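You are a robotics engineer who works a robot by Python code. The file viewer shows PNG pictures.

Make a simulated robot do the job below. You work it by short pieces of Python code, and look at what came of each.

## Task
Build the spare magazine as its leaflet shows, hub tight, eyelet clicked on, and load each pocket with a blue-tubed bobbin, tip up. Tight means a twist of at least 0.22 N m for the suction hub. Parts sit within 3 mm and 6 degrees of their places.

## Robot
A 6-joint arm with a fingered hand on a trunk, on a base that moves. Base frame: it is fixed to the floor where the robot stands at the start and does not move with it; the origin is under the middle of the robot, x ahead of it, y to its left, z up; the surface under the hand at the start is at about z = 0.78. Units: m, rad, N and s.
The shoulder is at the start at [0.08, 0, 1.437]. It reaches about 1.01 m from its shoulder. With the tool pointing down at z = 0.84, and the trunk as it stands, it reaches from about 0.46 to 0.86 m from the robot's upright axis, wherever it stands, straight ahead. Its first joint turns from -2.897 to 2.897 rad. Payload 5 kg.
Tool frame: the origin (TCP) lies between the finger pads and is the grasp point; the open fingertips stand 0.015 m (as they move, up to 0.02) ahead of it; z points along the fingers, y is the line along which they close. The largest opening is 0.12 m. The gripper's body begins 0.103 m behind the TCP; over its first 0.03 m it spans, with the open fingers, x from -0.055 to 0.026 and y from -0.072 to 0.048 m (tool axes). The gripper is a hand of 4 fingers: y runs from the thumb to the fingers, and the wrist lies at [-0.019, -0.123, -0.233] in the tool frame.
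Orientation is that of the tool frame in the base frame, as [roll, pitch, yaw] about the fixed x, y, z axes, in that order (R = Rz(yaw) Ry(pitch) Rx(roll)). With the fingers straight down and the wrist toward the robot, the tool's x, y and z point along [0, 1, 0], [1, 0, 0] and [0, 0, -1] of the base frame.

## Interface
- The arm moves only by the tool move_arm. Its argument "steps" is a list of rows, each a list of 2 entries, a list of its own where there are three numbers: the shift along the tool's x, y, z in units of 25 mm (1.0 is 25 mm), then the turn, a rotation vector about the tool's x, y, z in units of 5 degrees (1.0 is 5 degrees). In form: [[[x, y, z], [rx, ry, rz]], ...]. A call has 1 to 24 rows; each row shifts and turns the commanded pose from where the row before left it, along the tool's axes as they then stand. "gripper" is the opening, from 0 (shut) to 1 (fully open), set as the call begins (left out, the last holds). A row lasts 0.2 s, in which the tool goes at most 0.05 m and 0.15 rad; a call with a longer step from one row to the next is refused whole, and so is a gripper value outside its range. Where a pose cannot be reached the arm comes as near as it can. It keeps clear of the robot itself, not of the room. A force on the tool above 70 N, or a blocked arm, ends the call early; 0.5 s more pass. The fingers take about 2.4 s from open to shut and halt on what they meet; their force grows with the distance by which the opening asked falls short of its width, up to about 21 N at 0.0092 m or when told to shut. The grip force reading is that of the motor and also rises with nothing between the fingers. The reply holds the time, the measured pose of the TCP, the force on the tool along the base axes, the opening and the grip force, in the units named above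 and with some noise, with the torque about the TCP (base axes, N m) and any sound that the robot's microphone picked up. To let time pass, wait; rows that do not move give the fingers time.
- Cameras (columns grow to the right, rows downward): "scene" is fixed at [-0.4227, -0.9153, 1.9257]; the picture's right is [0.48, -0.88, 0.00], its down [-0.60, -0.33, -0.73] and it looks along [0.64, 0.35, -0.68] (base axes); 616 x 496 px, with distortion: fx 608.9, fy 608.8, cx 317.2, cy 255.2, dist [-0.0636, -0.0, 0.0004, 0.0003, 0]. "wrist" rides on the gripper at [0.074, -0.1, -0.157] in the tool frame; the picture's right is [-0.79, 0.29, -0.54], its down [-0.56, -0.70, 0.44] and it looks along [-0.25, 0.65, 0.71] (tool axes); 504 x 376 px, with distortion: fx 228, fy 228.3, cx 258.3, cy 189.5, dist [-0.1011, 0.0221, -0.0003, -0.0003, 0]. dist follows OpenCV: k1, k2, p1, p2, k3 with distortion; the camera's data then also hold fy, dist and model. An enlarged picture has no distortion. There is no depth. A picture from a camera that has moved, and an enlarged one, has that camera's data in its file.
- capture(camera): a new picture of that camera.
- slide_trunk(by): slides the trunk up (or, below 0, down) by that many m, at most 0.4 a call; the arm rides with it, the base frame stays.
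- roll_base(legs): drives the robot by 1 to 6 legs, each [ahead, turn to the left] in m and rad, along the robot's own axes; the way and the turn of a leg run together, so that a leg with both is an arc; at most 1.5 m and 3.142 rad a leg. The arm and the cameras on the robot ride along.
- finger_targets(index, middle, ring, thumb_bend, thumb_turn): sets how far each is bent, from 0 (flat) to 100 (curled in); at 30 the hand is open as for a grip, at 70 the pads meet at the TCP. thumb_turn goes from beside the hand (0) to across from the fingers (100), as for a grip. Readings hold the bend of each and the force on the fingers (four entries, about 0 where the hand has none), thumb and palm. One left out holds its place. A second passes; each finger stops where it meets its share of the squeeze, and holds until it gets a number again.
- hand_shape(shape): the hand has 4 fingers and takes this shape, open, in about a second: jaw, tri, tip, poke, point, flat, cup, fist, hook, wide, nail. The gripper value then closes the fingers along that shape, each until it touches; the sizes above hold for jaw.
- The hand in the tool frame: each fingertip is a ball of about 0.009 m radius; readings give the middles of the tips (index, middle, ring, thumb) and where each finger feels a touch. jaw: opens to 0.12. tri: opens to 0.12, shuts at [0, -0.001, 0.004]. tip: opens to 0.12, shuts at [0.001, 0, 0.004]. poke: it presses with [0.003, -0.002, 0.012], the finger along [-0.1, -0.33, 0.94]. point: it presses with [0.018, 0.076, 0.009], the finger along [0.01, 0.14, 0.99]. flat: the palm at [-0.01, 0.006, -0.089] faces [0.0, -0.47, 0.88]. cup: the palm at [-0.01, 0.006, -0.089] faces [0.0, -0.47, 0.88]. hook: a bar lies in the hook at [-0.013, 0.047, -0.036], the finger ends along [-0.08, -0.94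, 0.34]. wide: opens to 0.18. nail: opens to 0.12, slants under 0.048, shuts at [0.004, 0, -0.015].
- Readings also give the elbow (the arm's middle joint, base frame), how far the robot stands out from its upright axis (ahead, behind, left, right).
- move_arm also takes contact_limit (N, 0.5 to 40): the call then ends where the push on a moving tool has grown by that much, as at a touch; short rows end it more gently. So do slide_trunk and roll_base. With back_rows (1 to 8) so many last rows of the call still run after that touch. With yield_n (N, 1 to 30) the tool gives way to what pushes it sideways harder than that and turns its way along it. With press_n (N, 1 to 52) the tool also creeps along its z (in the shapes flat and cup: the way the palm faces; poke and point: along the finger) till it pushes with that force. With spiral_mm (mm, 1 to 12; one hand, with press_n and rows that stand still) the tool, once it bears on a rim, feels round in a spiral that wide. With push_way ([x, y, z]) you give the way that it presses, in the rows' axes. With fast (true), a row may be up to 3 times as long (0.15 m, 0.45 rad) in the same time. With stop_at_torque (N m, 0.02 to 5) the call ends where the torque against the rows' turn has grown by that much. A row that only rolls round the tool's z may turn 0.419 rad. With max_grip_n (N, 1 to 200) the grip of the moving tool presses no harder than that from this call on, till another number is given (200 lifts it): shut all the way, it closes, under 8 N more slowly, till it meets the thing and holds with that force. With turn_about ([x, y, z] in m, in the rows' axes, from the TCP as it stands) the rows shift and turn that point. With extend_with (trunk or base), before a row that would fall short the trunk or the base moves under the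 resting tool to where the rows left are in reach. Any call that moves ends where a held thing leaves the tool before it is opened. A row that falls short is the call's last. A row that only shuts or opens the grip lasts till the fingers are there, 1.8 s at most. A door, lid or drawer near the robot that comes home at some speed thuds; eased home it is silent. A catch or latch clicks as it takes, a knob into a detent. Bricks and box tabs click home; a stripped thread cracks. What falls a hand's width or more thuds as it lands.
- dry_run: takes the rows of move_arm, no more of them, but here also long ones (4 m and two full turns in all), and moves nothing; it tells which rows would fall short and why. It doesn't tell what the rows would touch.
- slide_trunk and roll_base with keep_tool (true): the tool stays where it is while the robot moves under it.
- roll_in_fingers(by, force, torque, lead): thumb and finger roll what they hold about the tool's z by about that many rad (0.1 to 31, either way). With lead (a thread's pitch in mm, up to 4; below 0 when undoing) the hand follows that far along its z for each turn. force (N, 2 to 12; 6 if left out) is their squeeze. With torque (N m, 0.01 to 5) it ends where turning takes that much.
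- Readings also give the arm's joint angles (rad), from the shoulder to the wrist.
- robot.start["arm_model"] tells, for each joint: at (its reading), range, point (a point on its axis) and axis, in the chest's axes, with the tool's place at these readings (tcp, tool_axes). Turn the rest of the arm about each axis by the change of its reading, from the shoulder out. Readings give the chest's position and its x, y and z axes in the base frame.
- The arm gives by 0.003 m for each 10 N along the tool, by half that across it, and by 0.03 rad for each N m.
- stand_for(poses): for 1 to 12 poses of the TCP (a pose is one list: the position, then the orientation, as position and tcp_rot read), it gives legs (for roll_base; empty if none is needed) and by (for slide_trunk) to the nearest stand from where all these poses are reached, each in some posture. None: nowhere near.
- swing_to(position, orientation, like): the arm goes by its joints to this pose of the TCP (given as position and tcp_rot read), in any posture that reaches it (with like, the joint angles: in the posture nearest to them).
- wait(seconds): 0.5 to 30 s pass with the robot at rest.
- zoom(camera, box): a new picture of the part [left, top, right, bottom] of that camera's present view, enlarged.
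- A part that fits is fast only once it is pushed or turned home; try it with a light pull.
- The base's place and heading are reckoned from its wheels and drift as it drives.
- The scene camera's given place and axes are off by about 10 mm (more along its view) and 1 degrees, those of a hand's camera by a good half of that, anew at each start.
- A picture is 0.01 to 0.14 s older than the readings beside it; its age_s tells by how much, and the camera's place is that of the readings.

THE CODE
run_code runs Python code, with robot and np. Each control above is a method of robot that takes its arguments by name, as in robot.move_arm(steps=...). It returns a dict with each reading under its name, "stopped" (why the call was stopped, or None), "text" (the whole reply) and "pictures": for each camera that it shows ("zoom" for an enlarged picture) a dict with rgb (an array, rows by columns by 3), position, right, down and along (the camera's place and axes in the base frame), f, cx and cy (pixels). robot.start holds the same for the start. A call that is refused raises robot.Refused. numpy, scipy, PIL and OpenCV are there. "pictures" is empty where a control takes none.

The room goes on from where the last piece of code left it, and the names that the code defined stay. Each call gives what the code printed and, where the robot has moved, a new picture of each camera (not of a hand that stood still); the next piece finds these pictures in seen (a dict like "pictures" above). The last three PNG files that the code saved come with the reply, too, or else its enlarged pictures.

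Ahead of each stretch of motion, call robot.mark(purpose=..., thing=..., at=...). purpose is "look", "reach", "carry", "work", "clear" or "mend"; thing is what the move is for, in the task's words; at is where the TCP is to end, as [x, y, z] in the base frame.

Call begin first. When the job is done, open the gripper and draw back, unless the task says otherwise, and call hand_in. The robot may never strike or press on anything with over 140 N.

Request:
begin()

```text
The code runs in /workdir/runs/start0.
time_s: 0.0
position: [0.4912, -0.2783, 1.1027]
tcp_rot: [3.138, 0.001, 1.57]
contact_force: [-0.5, 0.0, 0.1]
wrist_torque: [0.02, -0.01, 0.01]
gripper_width: 0.1196
grasp_force: 0.0
shape: jaw
bend: [30.0, 30.0, 30.0, 30.0, 97.0]
finger forces: [0.0, 0.0, 0.0, 0.0, 0.0, 0.0]
fingertips: [[0.0078, 0.068, 0.0034], [-0.0142, 0.0697, 0.0047], [-0.0356, 0.0694, 0.0], [0.0, -0.0693, 0.0016]]
joint angles: [0.805, 0.391, 0.0, 2.159, 0.501, -2.011, -0.463]
elbow: [0.2106, -0.1362, 1.0743]
trunk travel left (down, up): [-0.716, 0.124]
robot x, y, heading: [-0.0019, 0.0051, 0.003]
stands out: [0.582, 0.296, 0.338, 0.351]
chest position: [-0.0003, -0.0007, 1.4363]
chest axes: [[1.0, 0.0, -0.0001], [0.0, 1.0, 0.0001], [0.0001, -0.0001, 1.0]]
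at 0 s; pictures: scene, wrist
```

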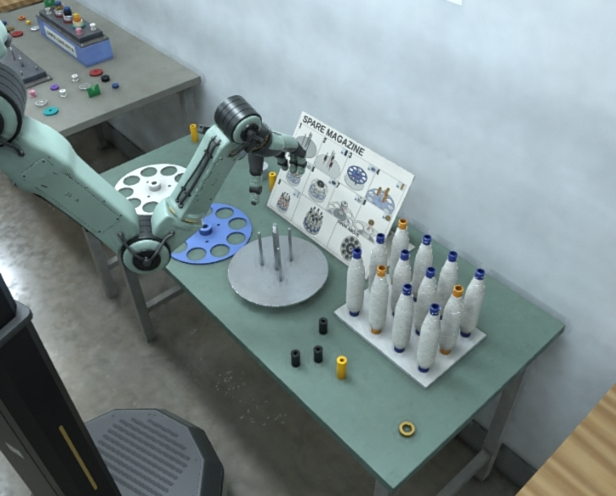

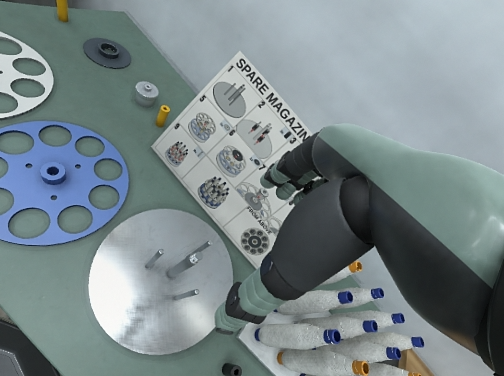

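```python
import os
print(os.getcwd())
print(robot.start.keys())
for k,v in robot.start.items():
    if k!='pictures': print(k, v)
for k,v in robot.start['pictures'].items():
    print(k,{a:b for a,b in v.items() if a!='rgb'})
r=robot.zoom(camera='scene',box=[260,105,420,270])
print(r['text'])
r=robot.zoom(camera='wrist',box=[145,45,325,275])
```

```text
/workdir/runs/start0
dict_keys(['stopped', 'text', 'time_s', 'position', 'tcp_rot', 'contact_force', 'wrist_torque', 'gripper_width', 'grasp_force', 'shape', 'bend', 'finger forces', 'fingertips', 'joint angles', 'elbow', 'trunk travel left (down, up)', 'robot x, y, heading', 'stands out', 'chest position', 'chest axes', 'pictures', 'arm_model'])
stopped None
text time_s: 0.0
position: [0.4912, -0.2783, 1.1027]
tcp_rot: [3.138, 0.001, 1.57]
contact_force: [-0.5, 0.0, 0.1]
wrist_torque: [0.02, -0.01, 0.01]
gripper_width: 0.1196
grasp_force: 0.0
shape: jaw
bend: [30.0, 30.0, 30.0, 30.0, 97.0]
finger forces: [0.0, 0.0, 0.0, 0.0, 0.0, 0.0]
fingertips: [[0.0078, 0.068, 0.0034], [-0.0142, 0.0697, 0.0047], [-0.0356, 0.0694, 0.0], [0.0, -0.0693, 0.0016]]
joint angles: [0.805, 0.391, 0.0, 2.159, 0.501, -2.011, -0.463]
elbow: [0.2106, -0.1362, 1.0743]
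trunk travel left (down, up): [-0.716, 0.124]
robot x, y, heading: [-0.0019, 0.0051, 0.003]
stands out: [0.582, 0.296, 0.338, 0.351]
chest position: [-0.0003, -0.0007, 1.4363]
chest axes: [[1.0, 0.0, -0.0001], [0.0, 1.0, 0.0001], [0.0001, -0.0001, 1.0]]
time_s 0.0
position [0.4912, -0.2783, 1.1027]
tcp_rot [3.138, 0.001, 1.57]
contact_force [-0.5, 0.0, 0.1]
wrist_torque [0.02, -0.01, 0.01]
gripper_width 0.1196
grasp_force 0.0
shape jaw
bend [30.0, 30.0, 30.0, 30.0, 97.0]
finger forces [0.0, 0.0, 0.0, 0.0, 0.0, 0.0]
fingertips [[0.0078, 0.068, 0.0034], [-0.0142, 0.0697, 0.0047], [-0.0356, 0.0694, 0.0], [0.0, -0.0693, 0.0016]]
joint angles [0.805, 0.391, 0.0, 2.159, 0.501, -2.011, -0.463]
elbow [0.2106, -0.1362, 1.0743]
trunk travel left (down, up) [-0.716, 0.124]
robot x, y, heading [-0.0019, 0.0051, 0.003]
stands out [0.582, 0.296, 0.338, 0.351]
chest position [-0.0003, -0.0007, 1.4363]
chest axes [[1.0, 0.0, -0.0001], [0.0, 1.0, 0.0001], [0.0001, -0.0001, 1.0]]
arm_model {'at': [0.80442, 0.3906, 0.0, 2.15827, 0.50108, -2.0101, -0.46181], 'range': [[-2.86234, 2.86234], [-1.15192, 2.16421], [0.0, 0.0], [0.03491, 2.56563], [-2.86234, 2.86234], [-2.00713, 2.00713], [-3.00197, 3.00197]], 'point': [[0.0799, 0.0002, 0.1051], [0.0799, 0.0001, 0.0001], [0.1122, -0.0334, -0.1129], [0.2122, -0.1373, -0.3616], [0.2766, -0.2042, -0.293], [0.3661, -0.2972, -0.1013], [0.4085, -0.2974, -0.157]], 'axis': [[0.0001, -0.0001, -1.0], [-0.7205, -0.6935, 0.0], [0.0, 0.0, 0.0], [-0.7205, -0.6935, 0.0], [0.3873, -0.4024, 0.8295], [-0.3556, -0.8953, -0.2682], [0.6052, -0.0019, -0.7961]], 'slides': [False, False, False, False, False, False, False], 'tcp': [0.4901, -0.2783, -0.3338], 'tool_axes': [[0.001, 1.0, -0.0016], [1.0, -0.001, 0.0042], [0.0042, -0.0016, -1.0]]}
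scene {'position': array([-0.4227, -0.9153,  1.9257]), 'right': array([ 0.4835, -0.8753,  0.    ]), 'down': array([-0.598 , -0.3303, -0.7303]), 'along': array([ 0.6392,  0.3531, -0.6832]), 'f': 608.9, 'cx': 317.2, 'cy': 255.2, 'fy': 608.8, 'dist': array([-0.0636, -0.    ,  0.0004,  0.0003,  0.    ]), 'model': 'radial', 'age_s': 0.026}
wrist {'position': array([ 0.3897, -0.2031,  1.2591]), 'right': array([ 0.2855, -0.7885,  0.5448]), 'down': array([-0.6989, -0.5602, -0.4447]), 'along': array([ 0.6558, -0.2538, -0.711 ]), 'f': 228.0, 'cx': 258.3, 'cy': 189.5, 'fy': 228.3, 'dist': array([-0.1011,  0.0221, -0.0003, -0.0003,  0.    ]), 'model': 'radial', 'age_s': 0.039}
3.02 times; it has an f, cx and cy of its own
at 0 s; pictures: 002_zoom.png, 003_zoom.png
```

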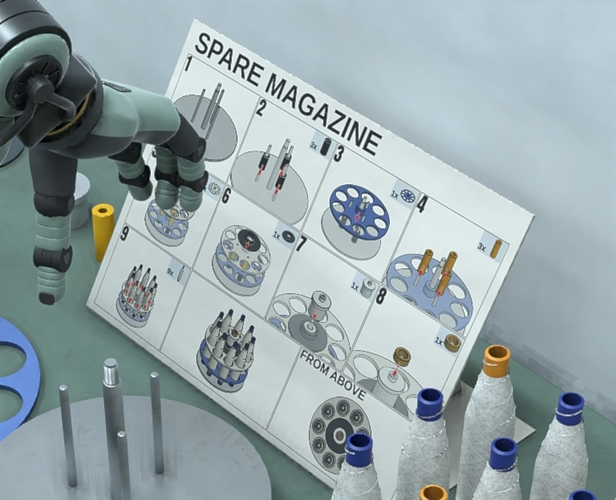

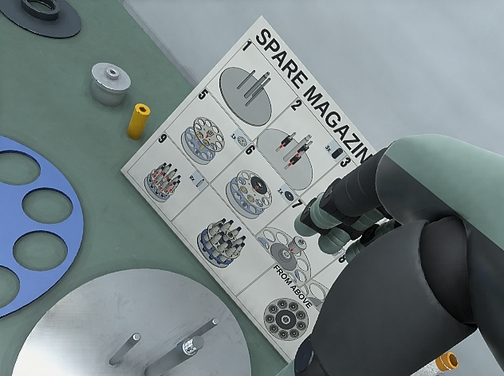

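```python
from PIL import Image
import cv2
def Z(cam,box,name=None,scale=1.0):
    r=robot.zoom(camera=cam,box=box)
    p=r['pictures']['zoom']
    if name:
        im=Image.fromarray(p['rgb'])
        if scale!=1: im=im.resize((int(im.width*scale),int(im.height*scale)),Image.LANCZOS)
        im.save(name)
    return p
p=Z('scene',[305,135,375,195],'a.png',1.6)
p=Z('scene',[345,160,415,230],'b.png',1.6)
p=Z('scene',[270,160,350,240],'c.png',1.6)
```

```text
at 0 s; pictures: a.png, b.png, c.png
```

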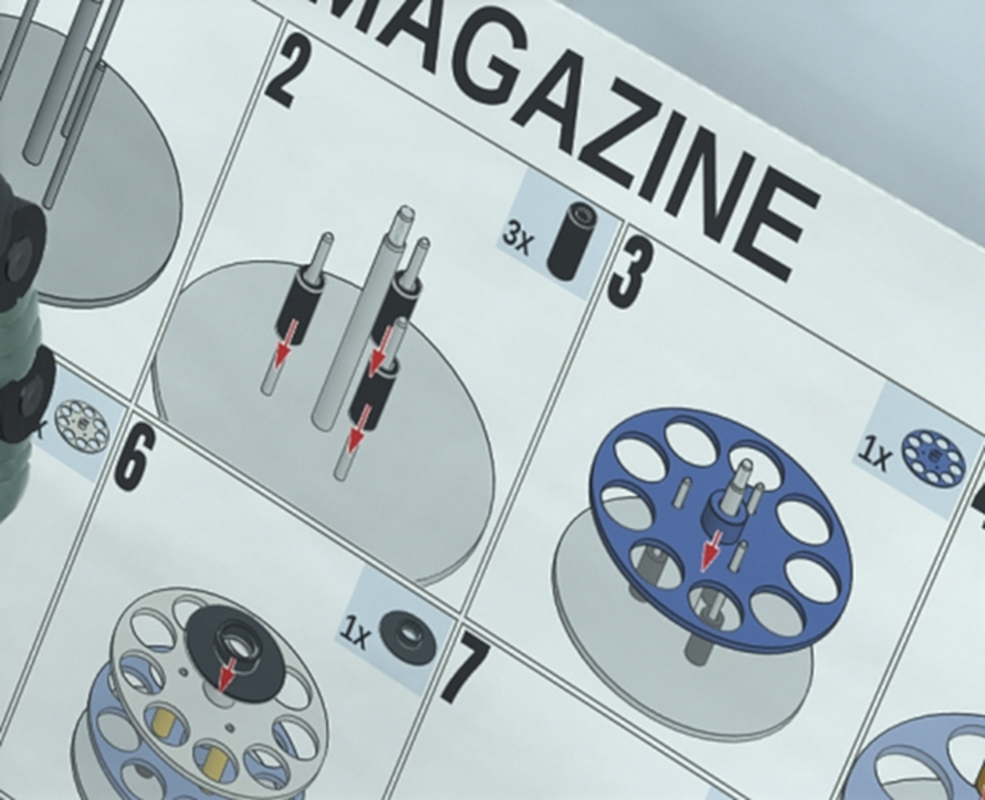

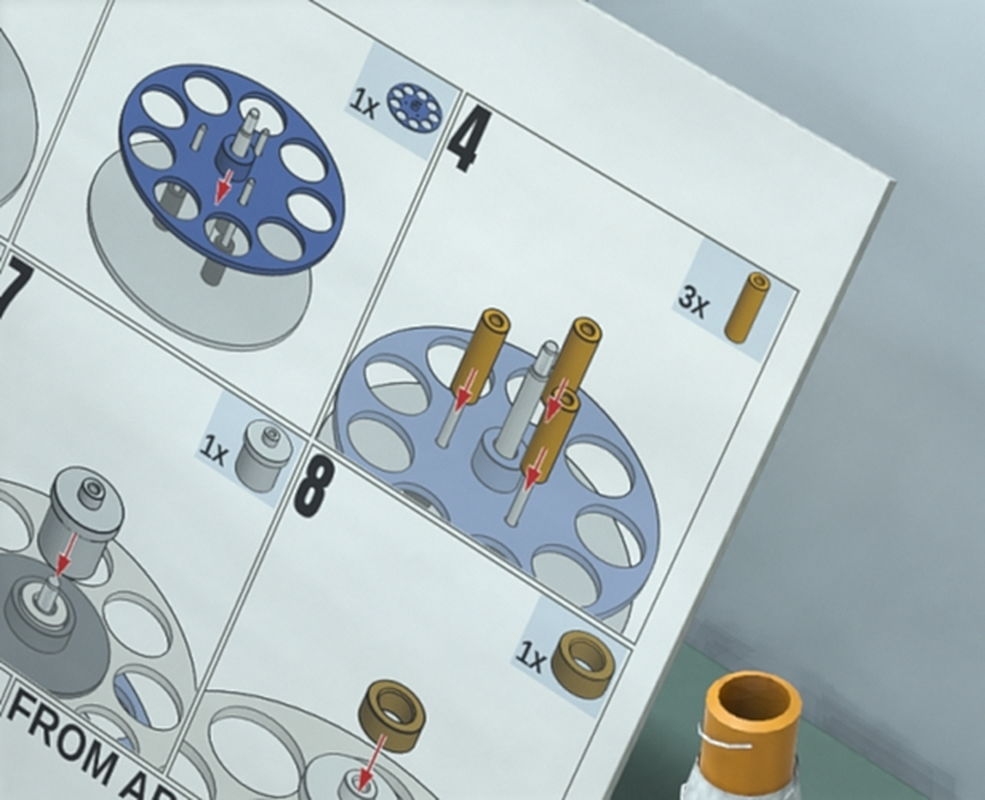

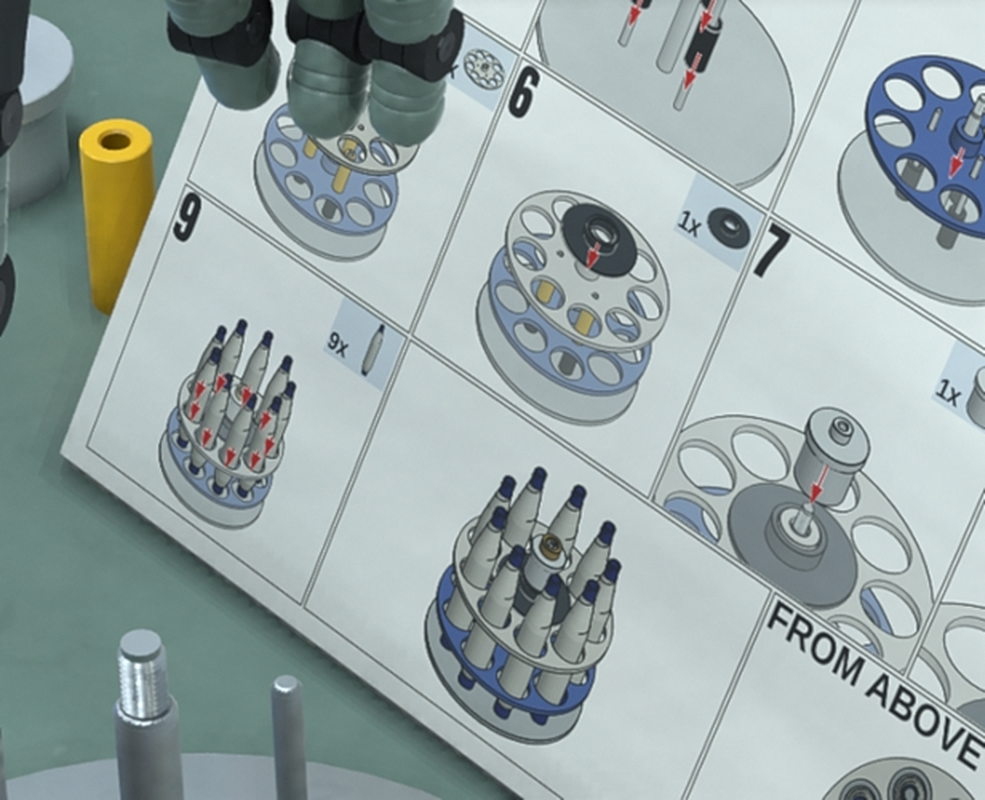

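```python
p=Z('scene',[320,190,400,270],'a.png',1.6)
p=Z('wrist',[180,95,260,175],'b.png',2)
p=Z('wrist',[215,175,305,265],'c.png',2)
```

```text
at 0 s; pictures: a.png, b.png, c.png
```

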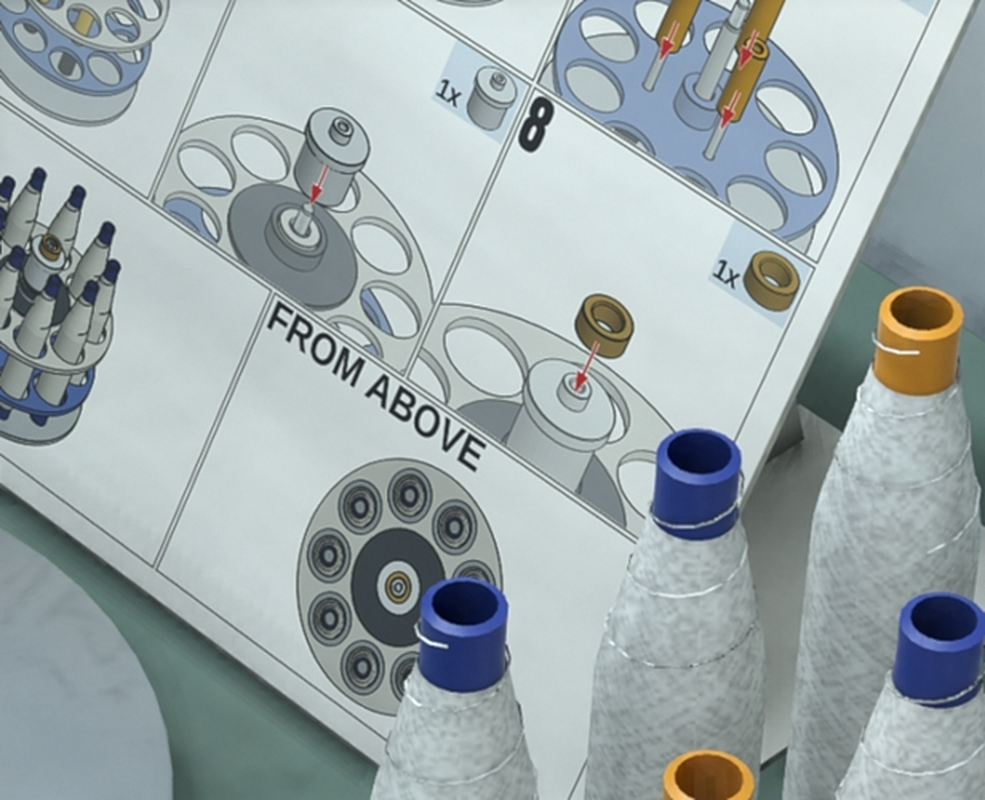

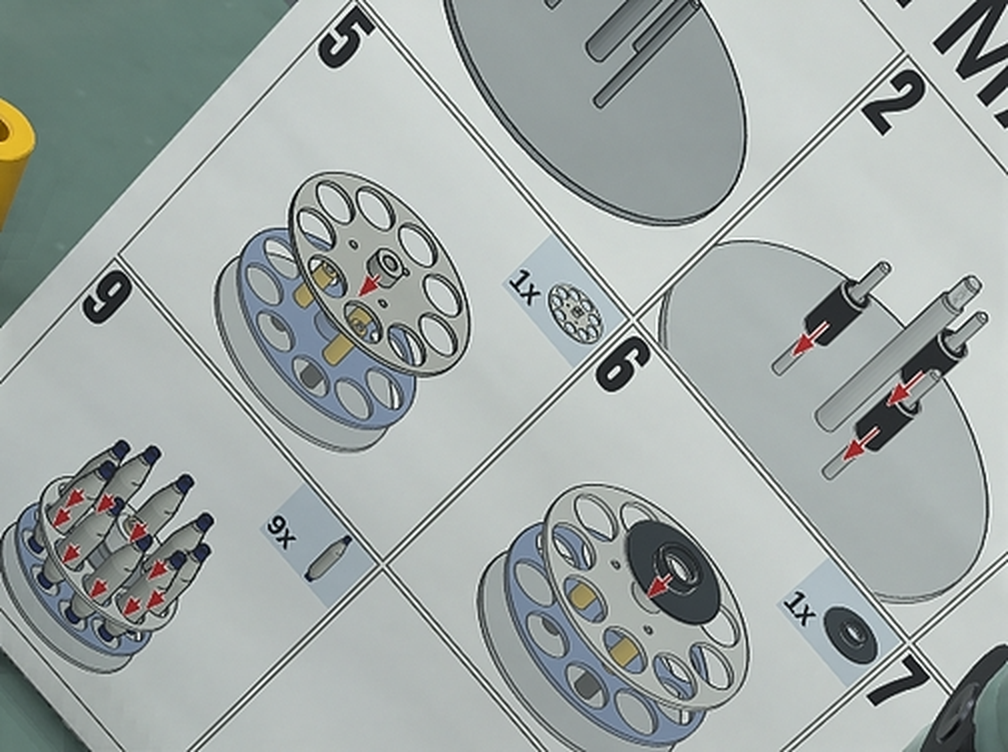

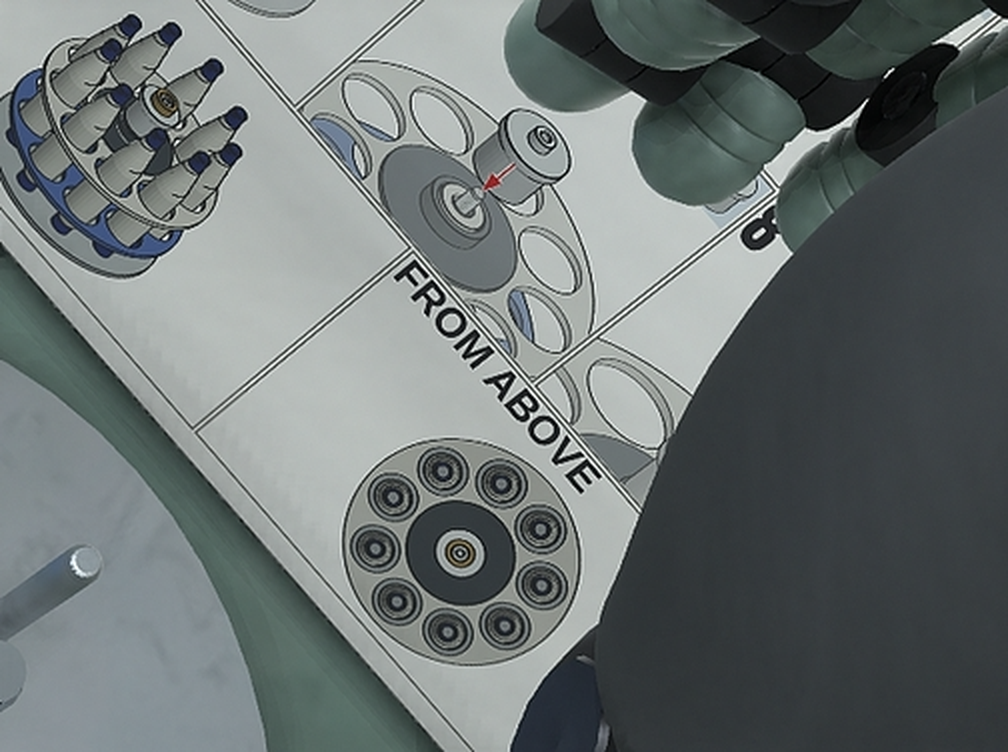

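```python
p=Z('scene',[100,110,290,280],'a.png',1.6)
p=Z('scene',[220,210,360,390],'b.png',1.6)
p=Z('scene',[325,205,505,445],'c.png',1.6)
```

```text
at 0 s; pictures: a.png, b.png, c.png
```

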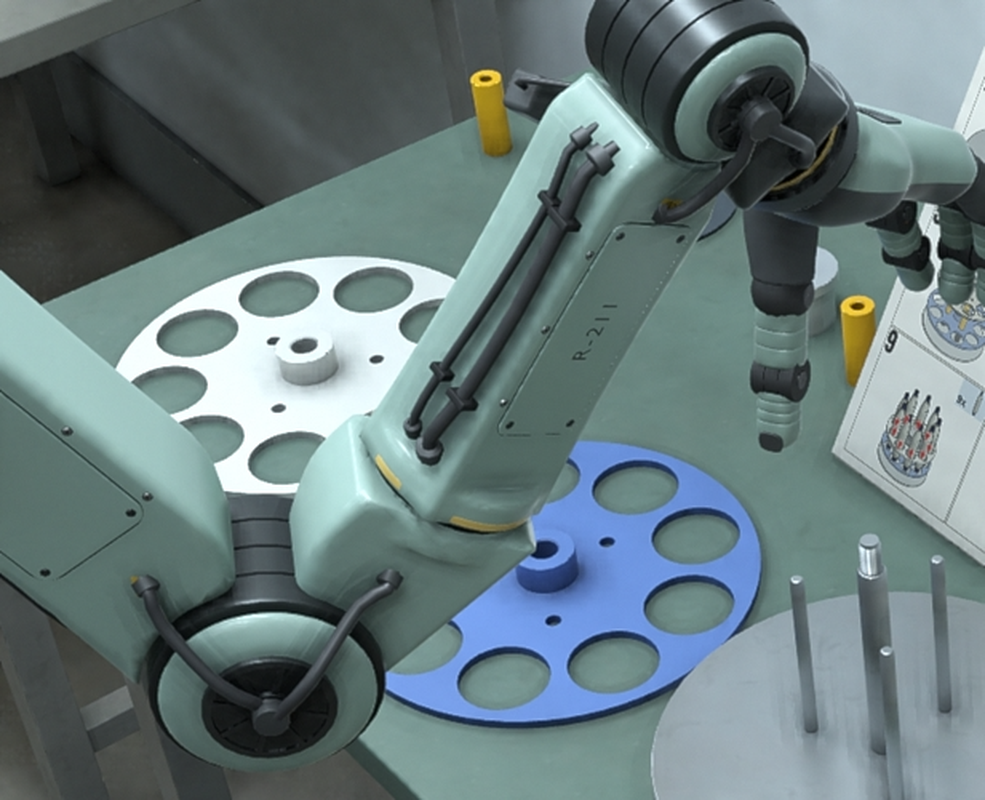

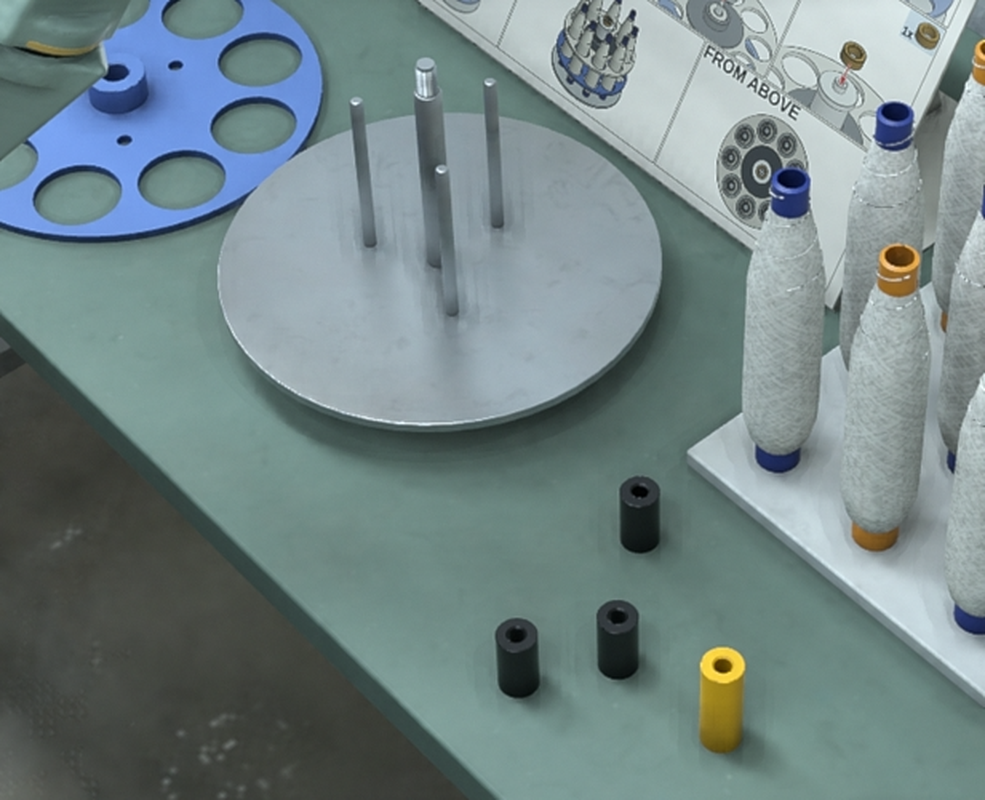

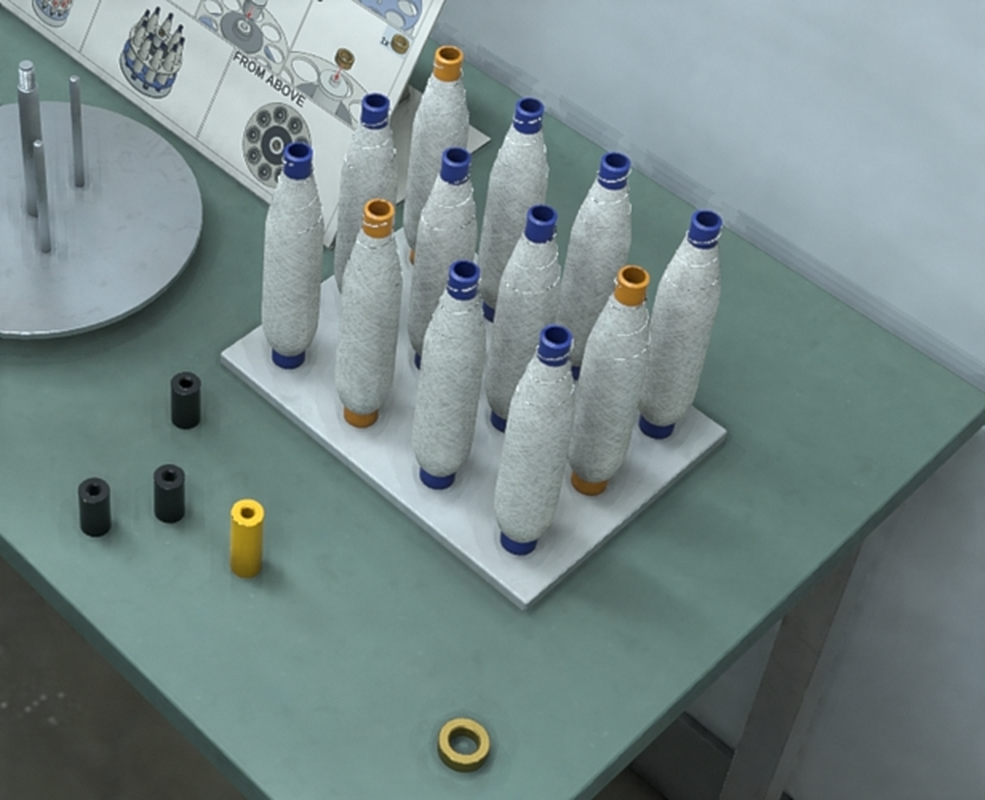

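```python
p=Z('wrist',[50,0,190,135],'a.png',2)
p=Z('wrist',[80,200,250,376],'b.png',2)
p=Z('wrist',[0,20,150,260],'c.png',2)
```

```text
at 0 s; pictures: a.png, b.png, c.png
```

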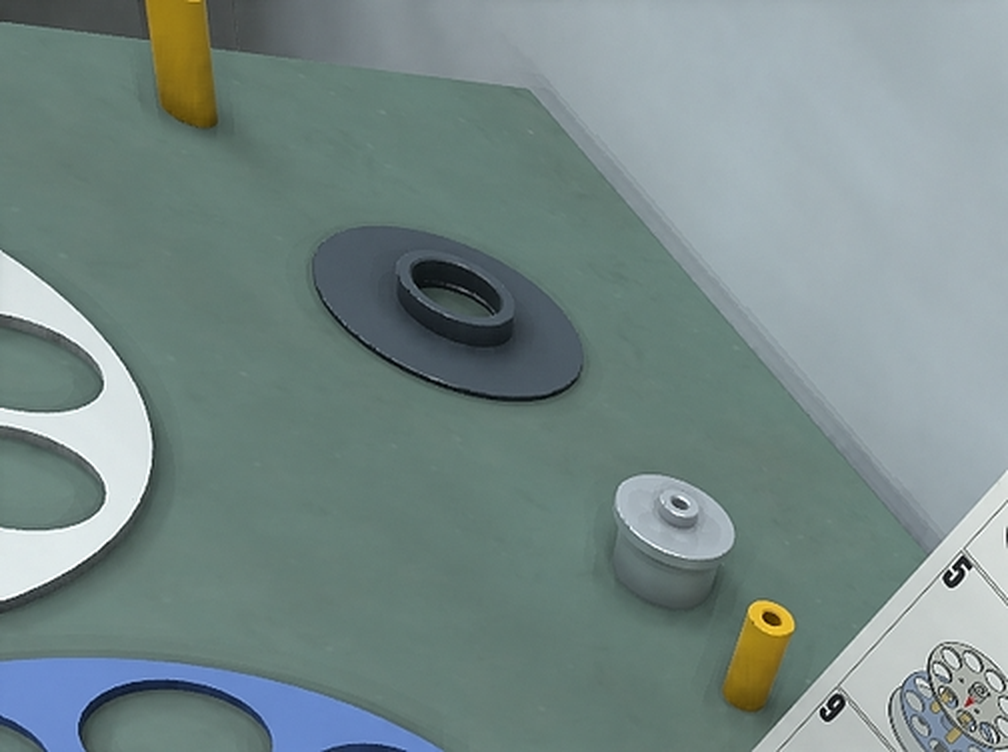

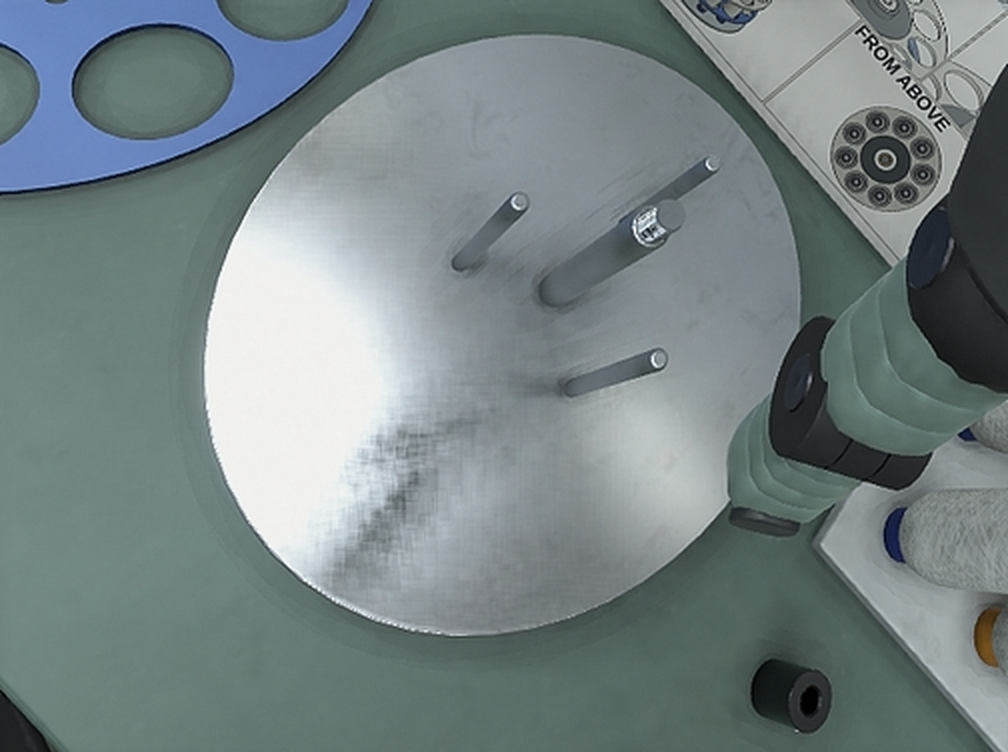

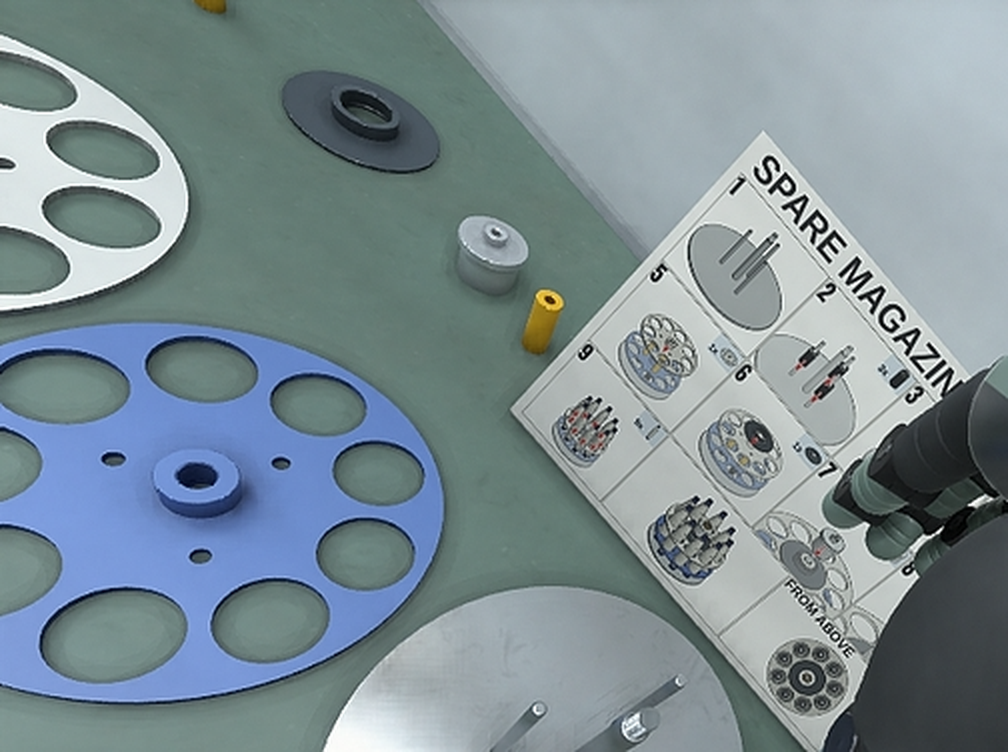

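```python
from scipy.spatial.transform import Rotation as Rot
from scipy.optimize import least_squares
from PIL import ImageDraw
import pickle
np.set_printoptions(precision=4,suppress=True,linewidth=160)
PICS={}
state={'last':robot.start}
def Rof(r): return Rot.from_euler('xyz',r['tcp_rot']).as_matrix()
def ZZ(cam,box,key,scale=1.6,save=True):
    r=robot.zoom(camera=cam,box=box)
    p=dict(r['pictures']['zoom']); p['cam']=cam
    p['tcp']=np.array(state['last']['position']); p['R']=Rof(state['last'])
    p['scale']=scale
    PICS[key]=p
    if save:
        im=Image.fromarray(p['rgb'])
        im=im.resize((int(round(im.width*scale)),int(round(im.height*scale))),Image.BICUBIC)
        im.save(key+'.png')
    return p
p=ZZ('scene',[235,210,335,290],'s_base',2)
print({a:b for a,b in p.items() if a!='rgb'},p['rgb'].shape)
p=ZZ('wrist',[135,230,225,310],'w0_base',2)
print({a:b for a,b in p.items() if a!='rgb'},p['rgb'].shape)
print(r.keys()); print(r['text'])
```

```text
{'position': array([-0.4227, -0.9153,  1.9257]), 'right': array([ 0.4835, -0.8753,  0.    ]), 'down': array([-0.598 , -0.3303, -0.7303]), 'along': array([ 0.6392,  0.3531, -0.6832]), 'f': 3743.4, 'cx': 506.3, 'cy': 282.2, 'age_s': 0.026, 'cam': 'scene', 'tcp': array([ 0.4912, -0.2783,  1.1027]), 'R': array([[ 0.0008,  1.    ,  0.0036],
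       [ 1.    , -0.0008, -0.001 ],
       [-0.001 ,  0.0036, -1.    ]]), 'scale': 2} (500, 616, 3)
{'position': array([ 0.3897, -0.2031,  1.2591]), 'right': array([ 0.2855, -0.7885,  0.5448]), 'down': array([-0.6989, -0.5602, -0.4447]), 'along': array([ 0.6558, -0.2538, -0.711 ]), 'f': 988.7, 'cx': 607.6, 'cy': -176.7, 'age_s': 0.039, 'cam': 'wrist', 'tcp': array([ 0.4912, -0.2783,  1.1027]), 'R': array([[ 0.0008,  1.    ,  0.0036],
       [ 1.    , -0.0008, -0.001 ],
       [-0.001 ,  0.0036, -1.    ]]), 'scale': 2} (376, 504, 3)
dict_keys(['stopped', 'text', '1.55 times; it has an f, cx and cy of its own', 'pictures'])
1.55 times; it has an f, cx and cy of its own
at 0 s; pictures: s_base.png, w0_base.png
```

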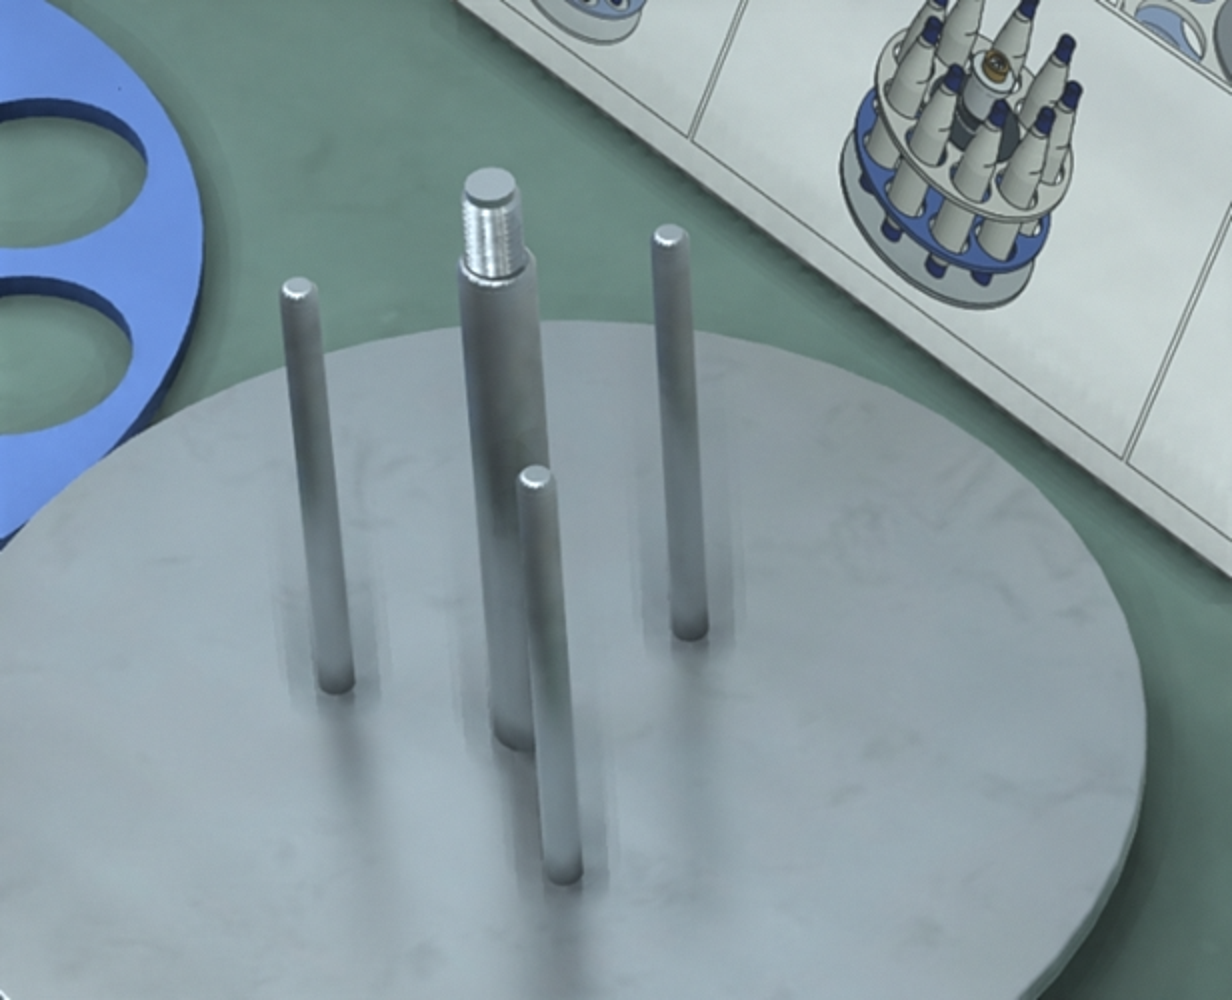

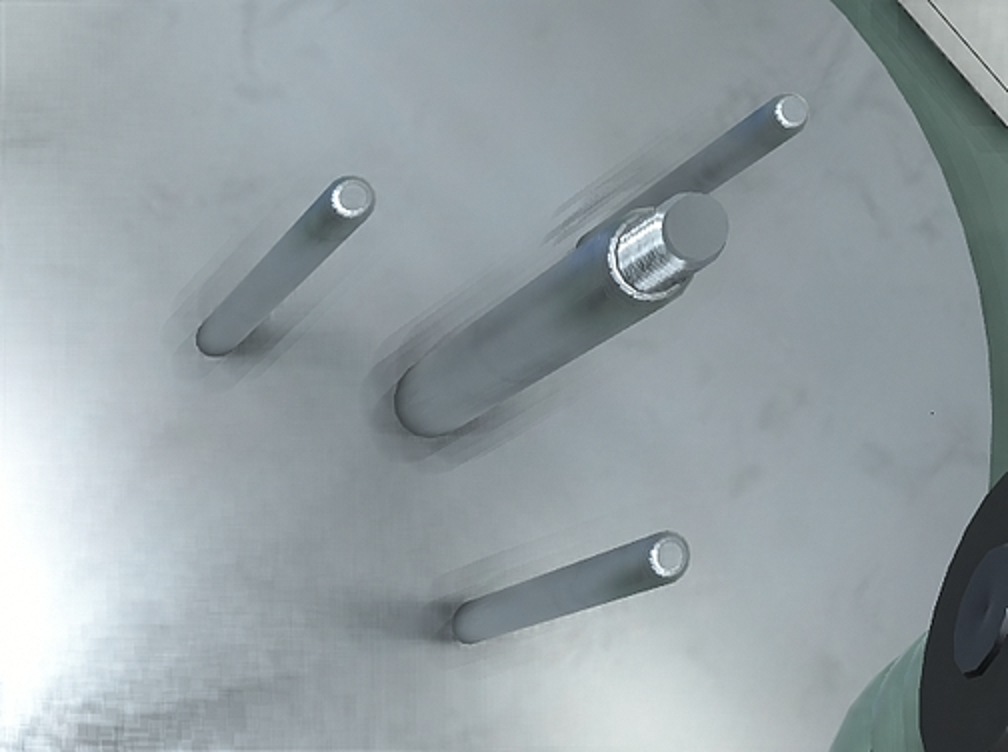

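```python
p=ZZ('scene',[270,305,370,385],'s_sp',2)
p=ZZ('scene',[160,190,260,270],'s_blue',2)
p=ZZ('scene',[105,150,205,230],'s_white',2)
```

```text
at 0 s; pictures: s_sp.png, s_blue.png, s_white.png
```

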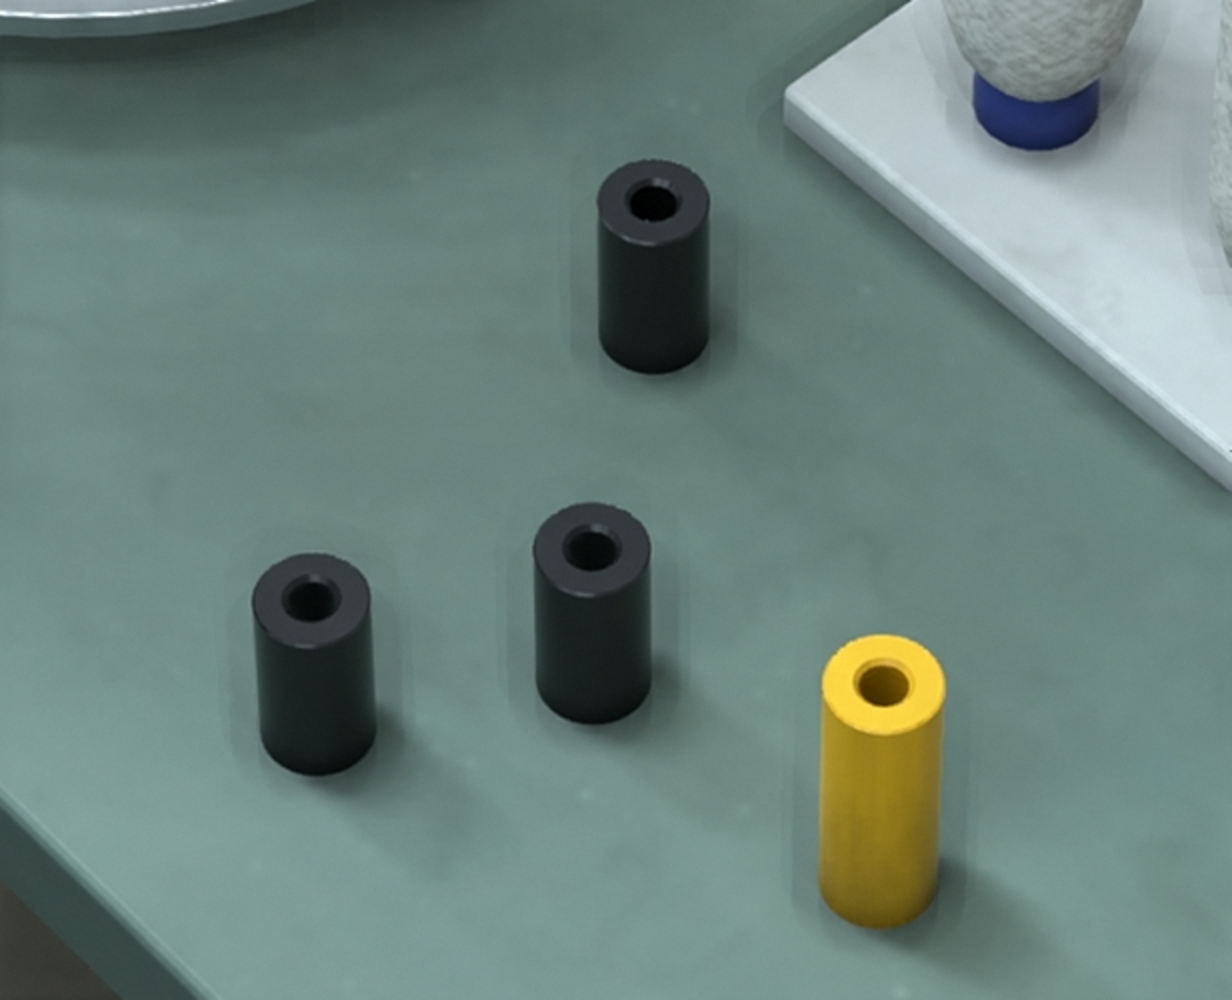

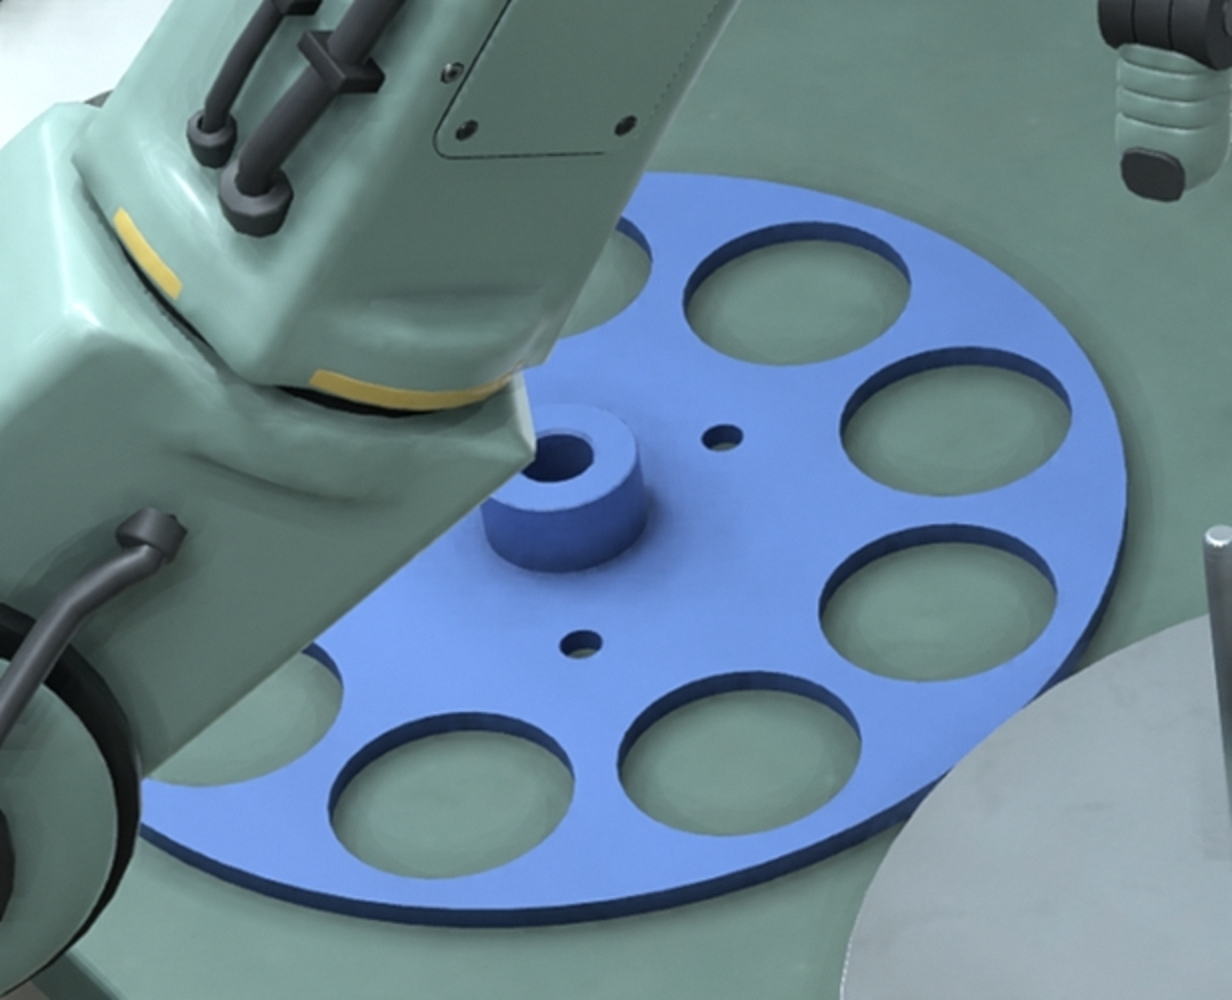

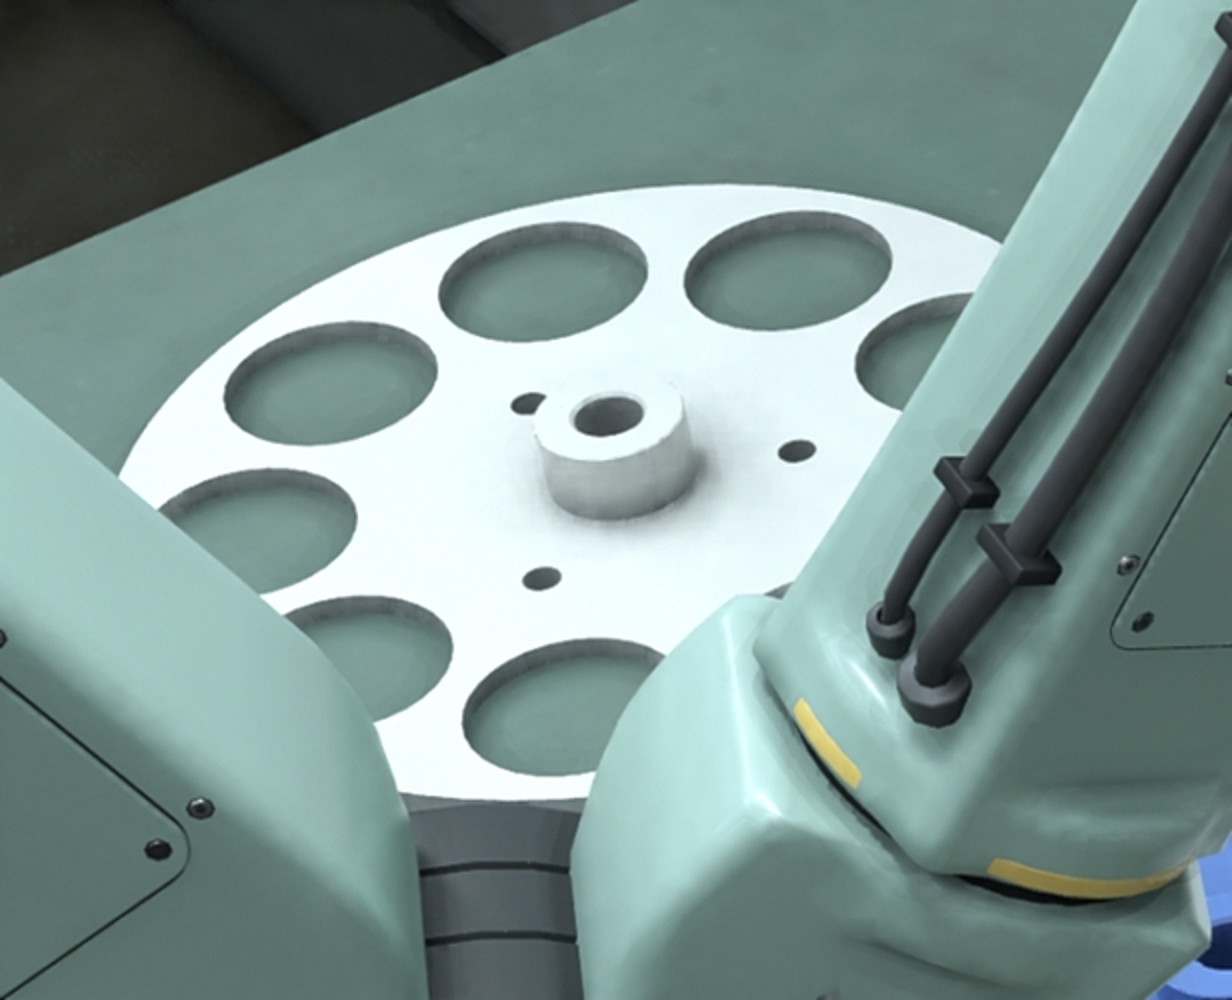

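```python
p=ZZ('wrist',[10,135,110,210],'w0_blue',2)
p=ZZ('wrist',[200,300,300,376],'w0_sp',2)
p=ZZ('wrist',[110,70,190,130],'w0_hub',2)
```

```text
at 0 s; pictures: w0_blue.png, w0_sp.png, w0_hub.png
```

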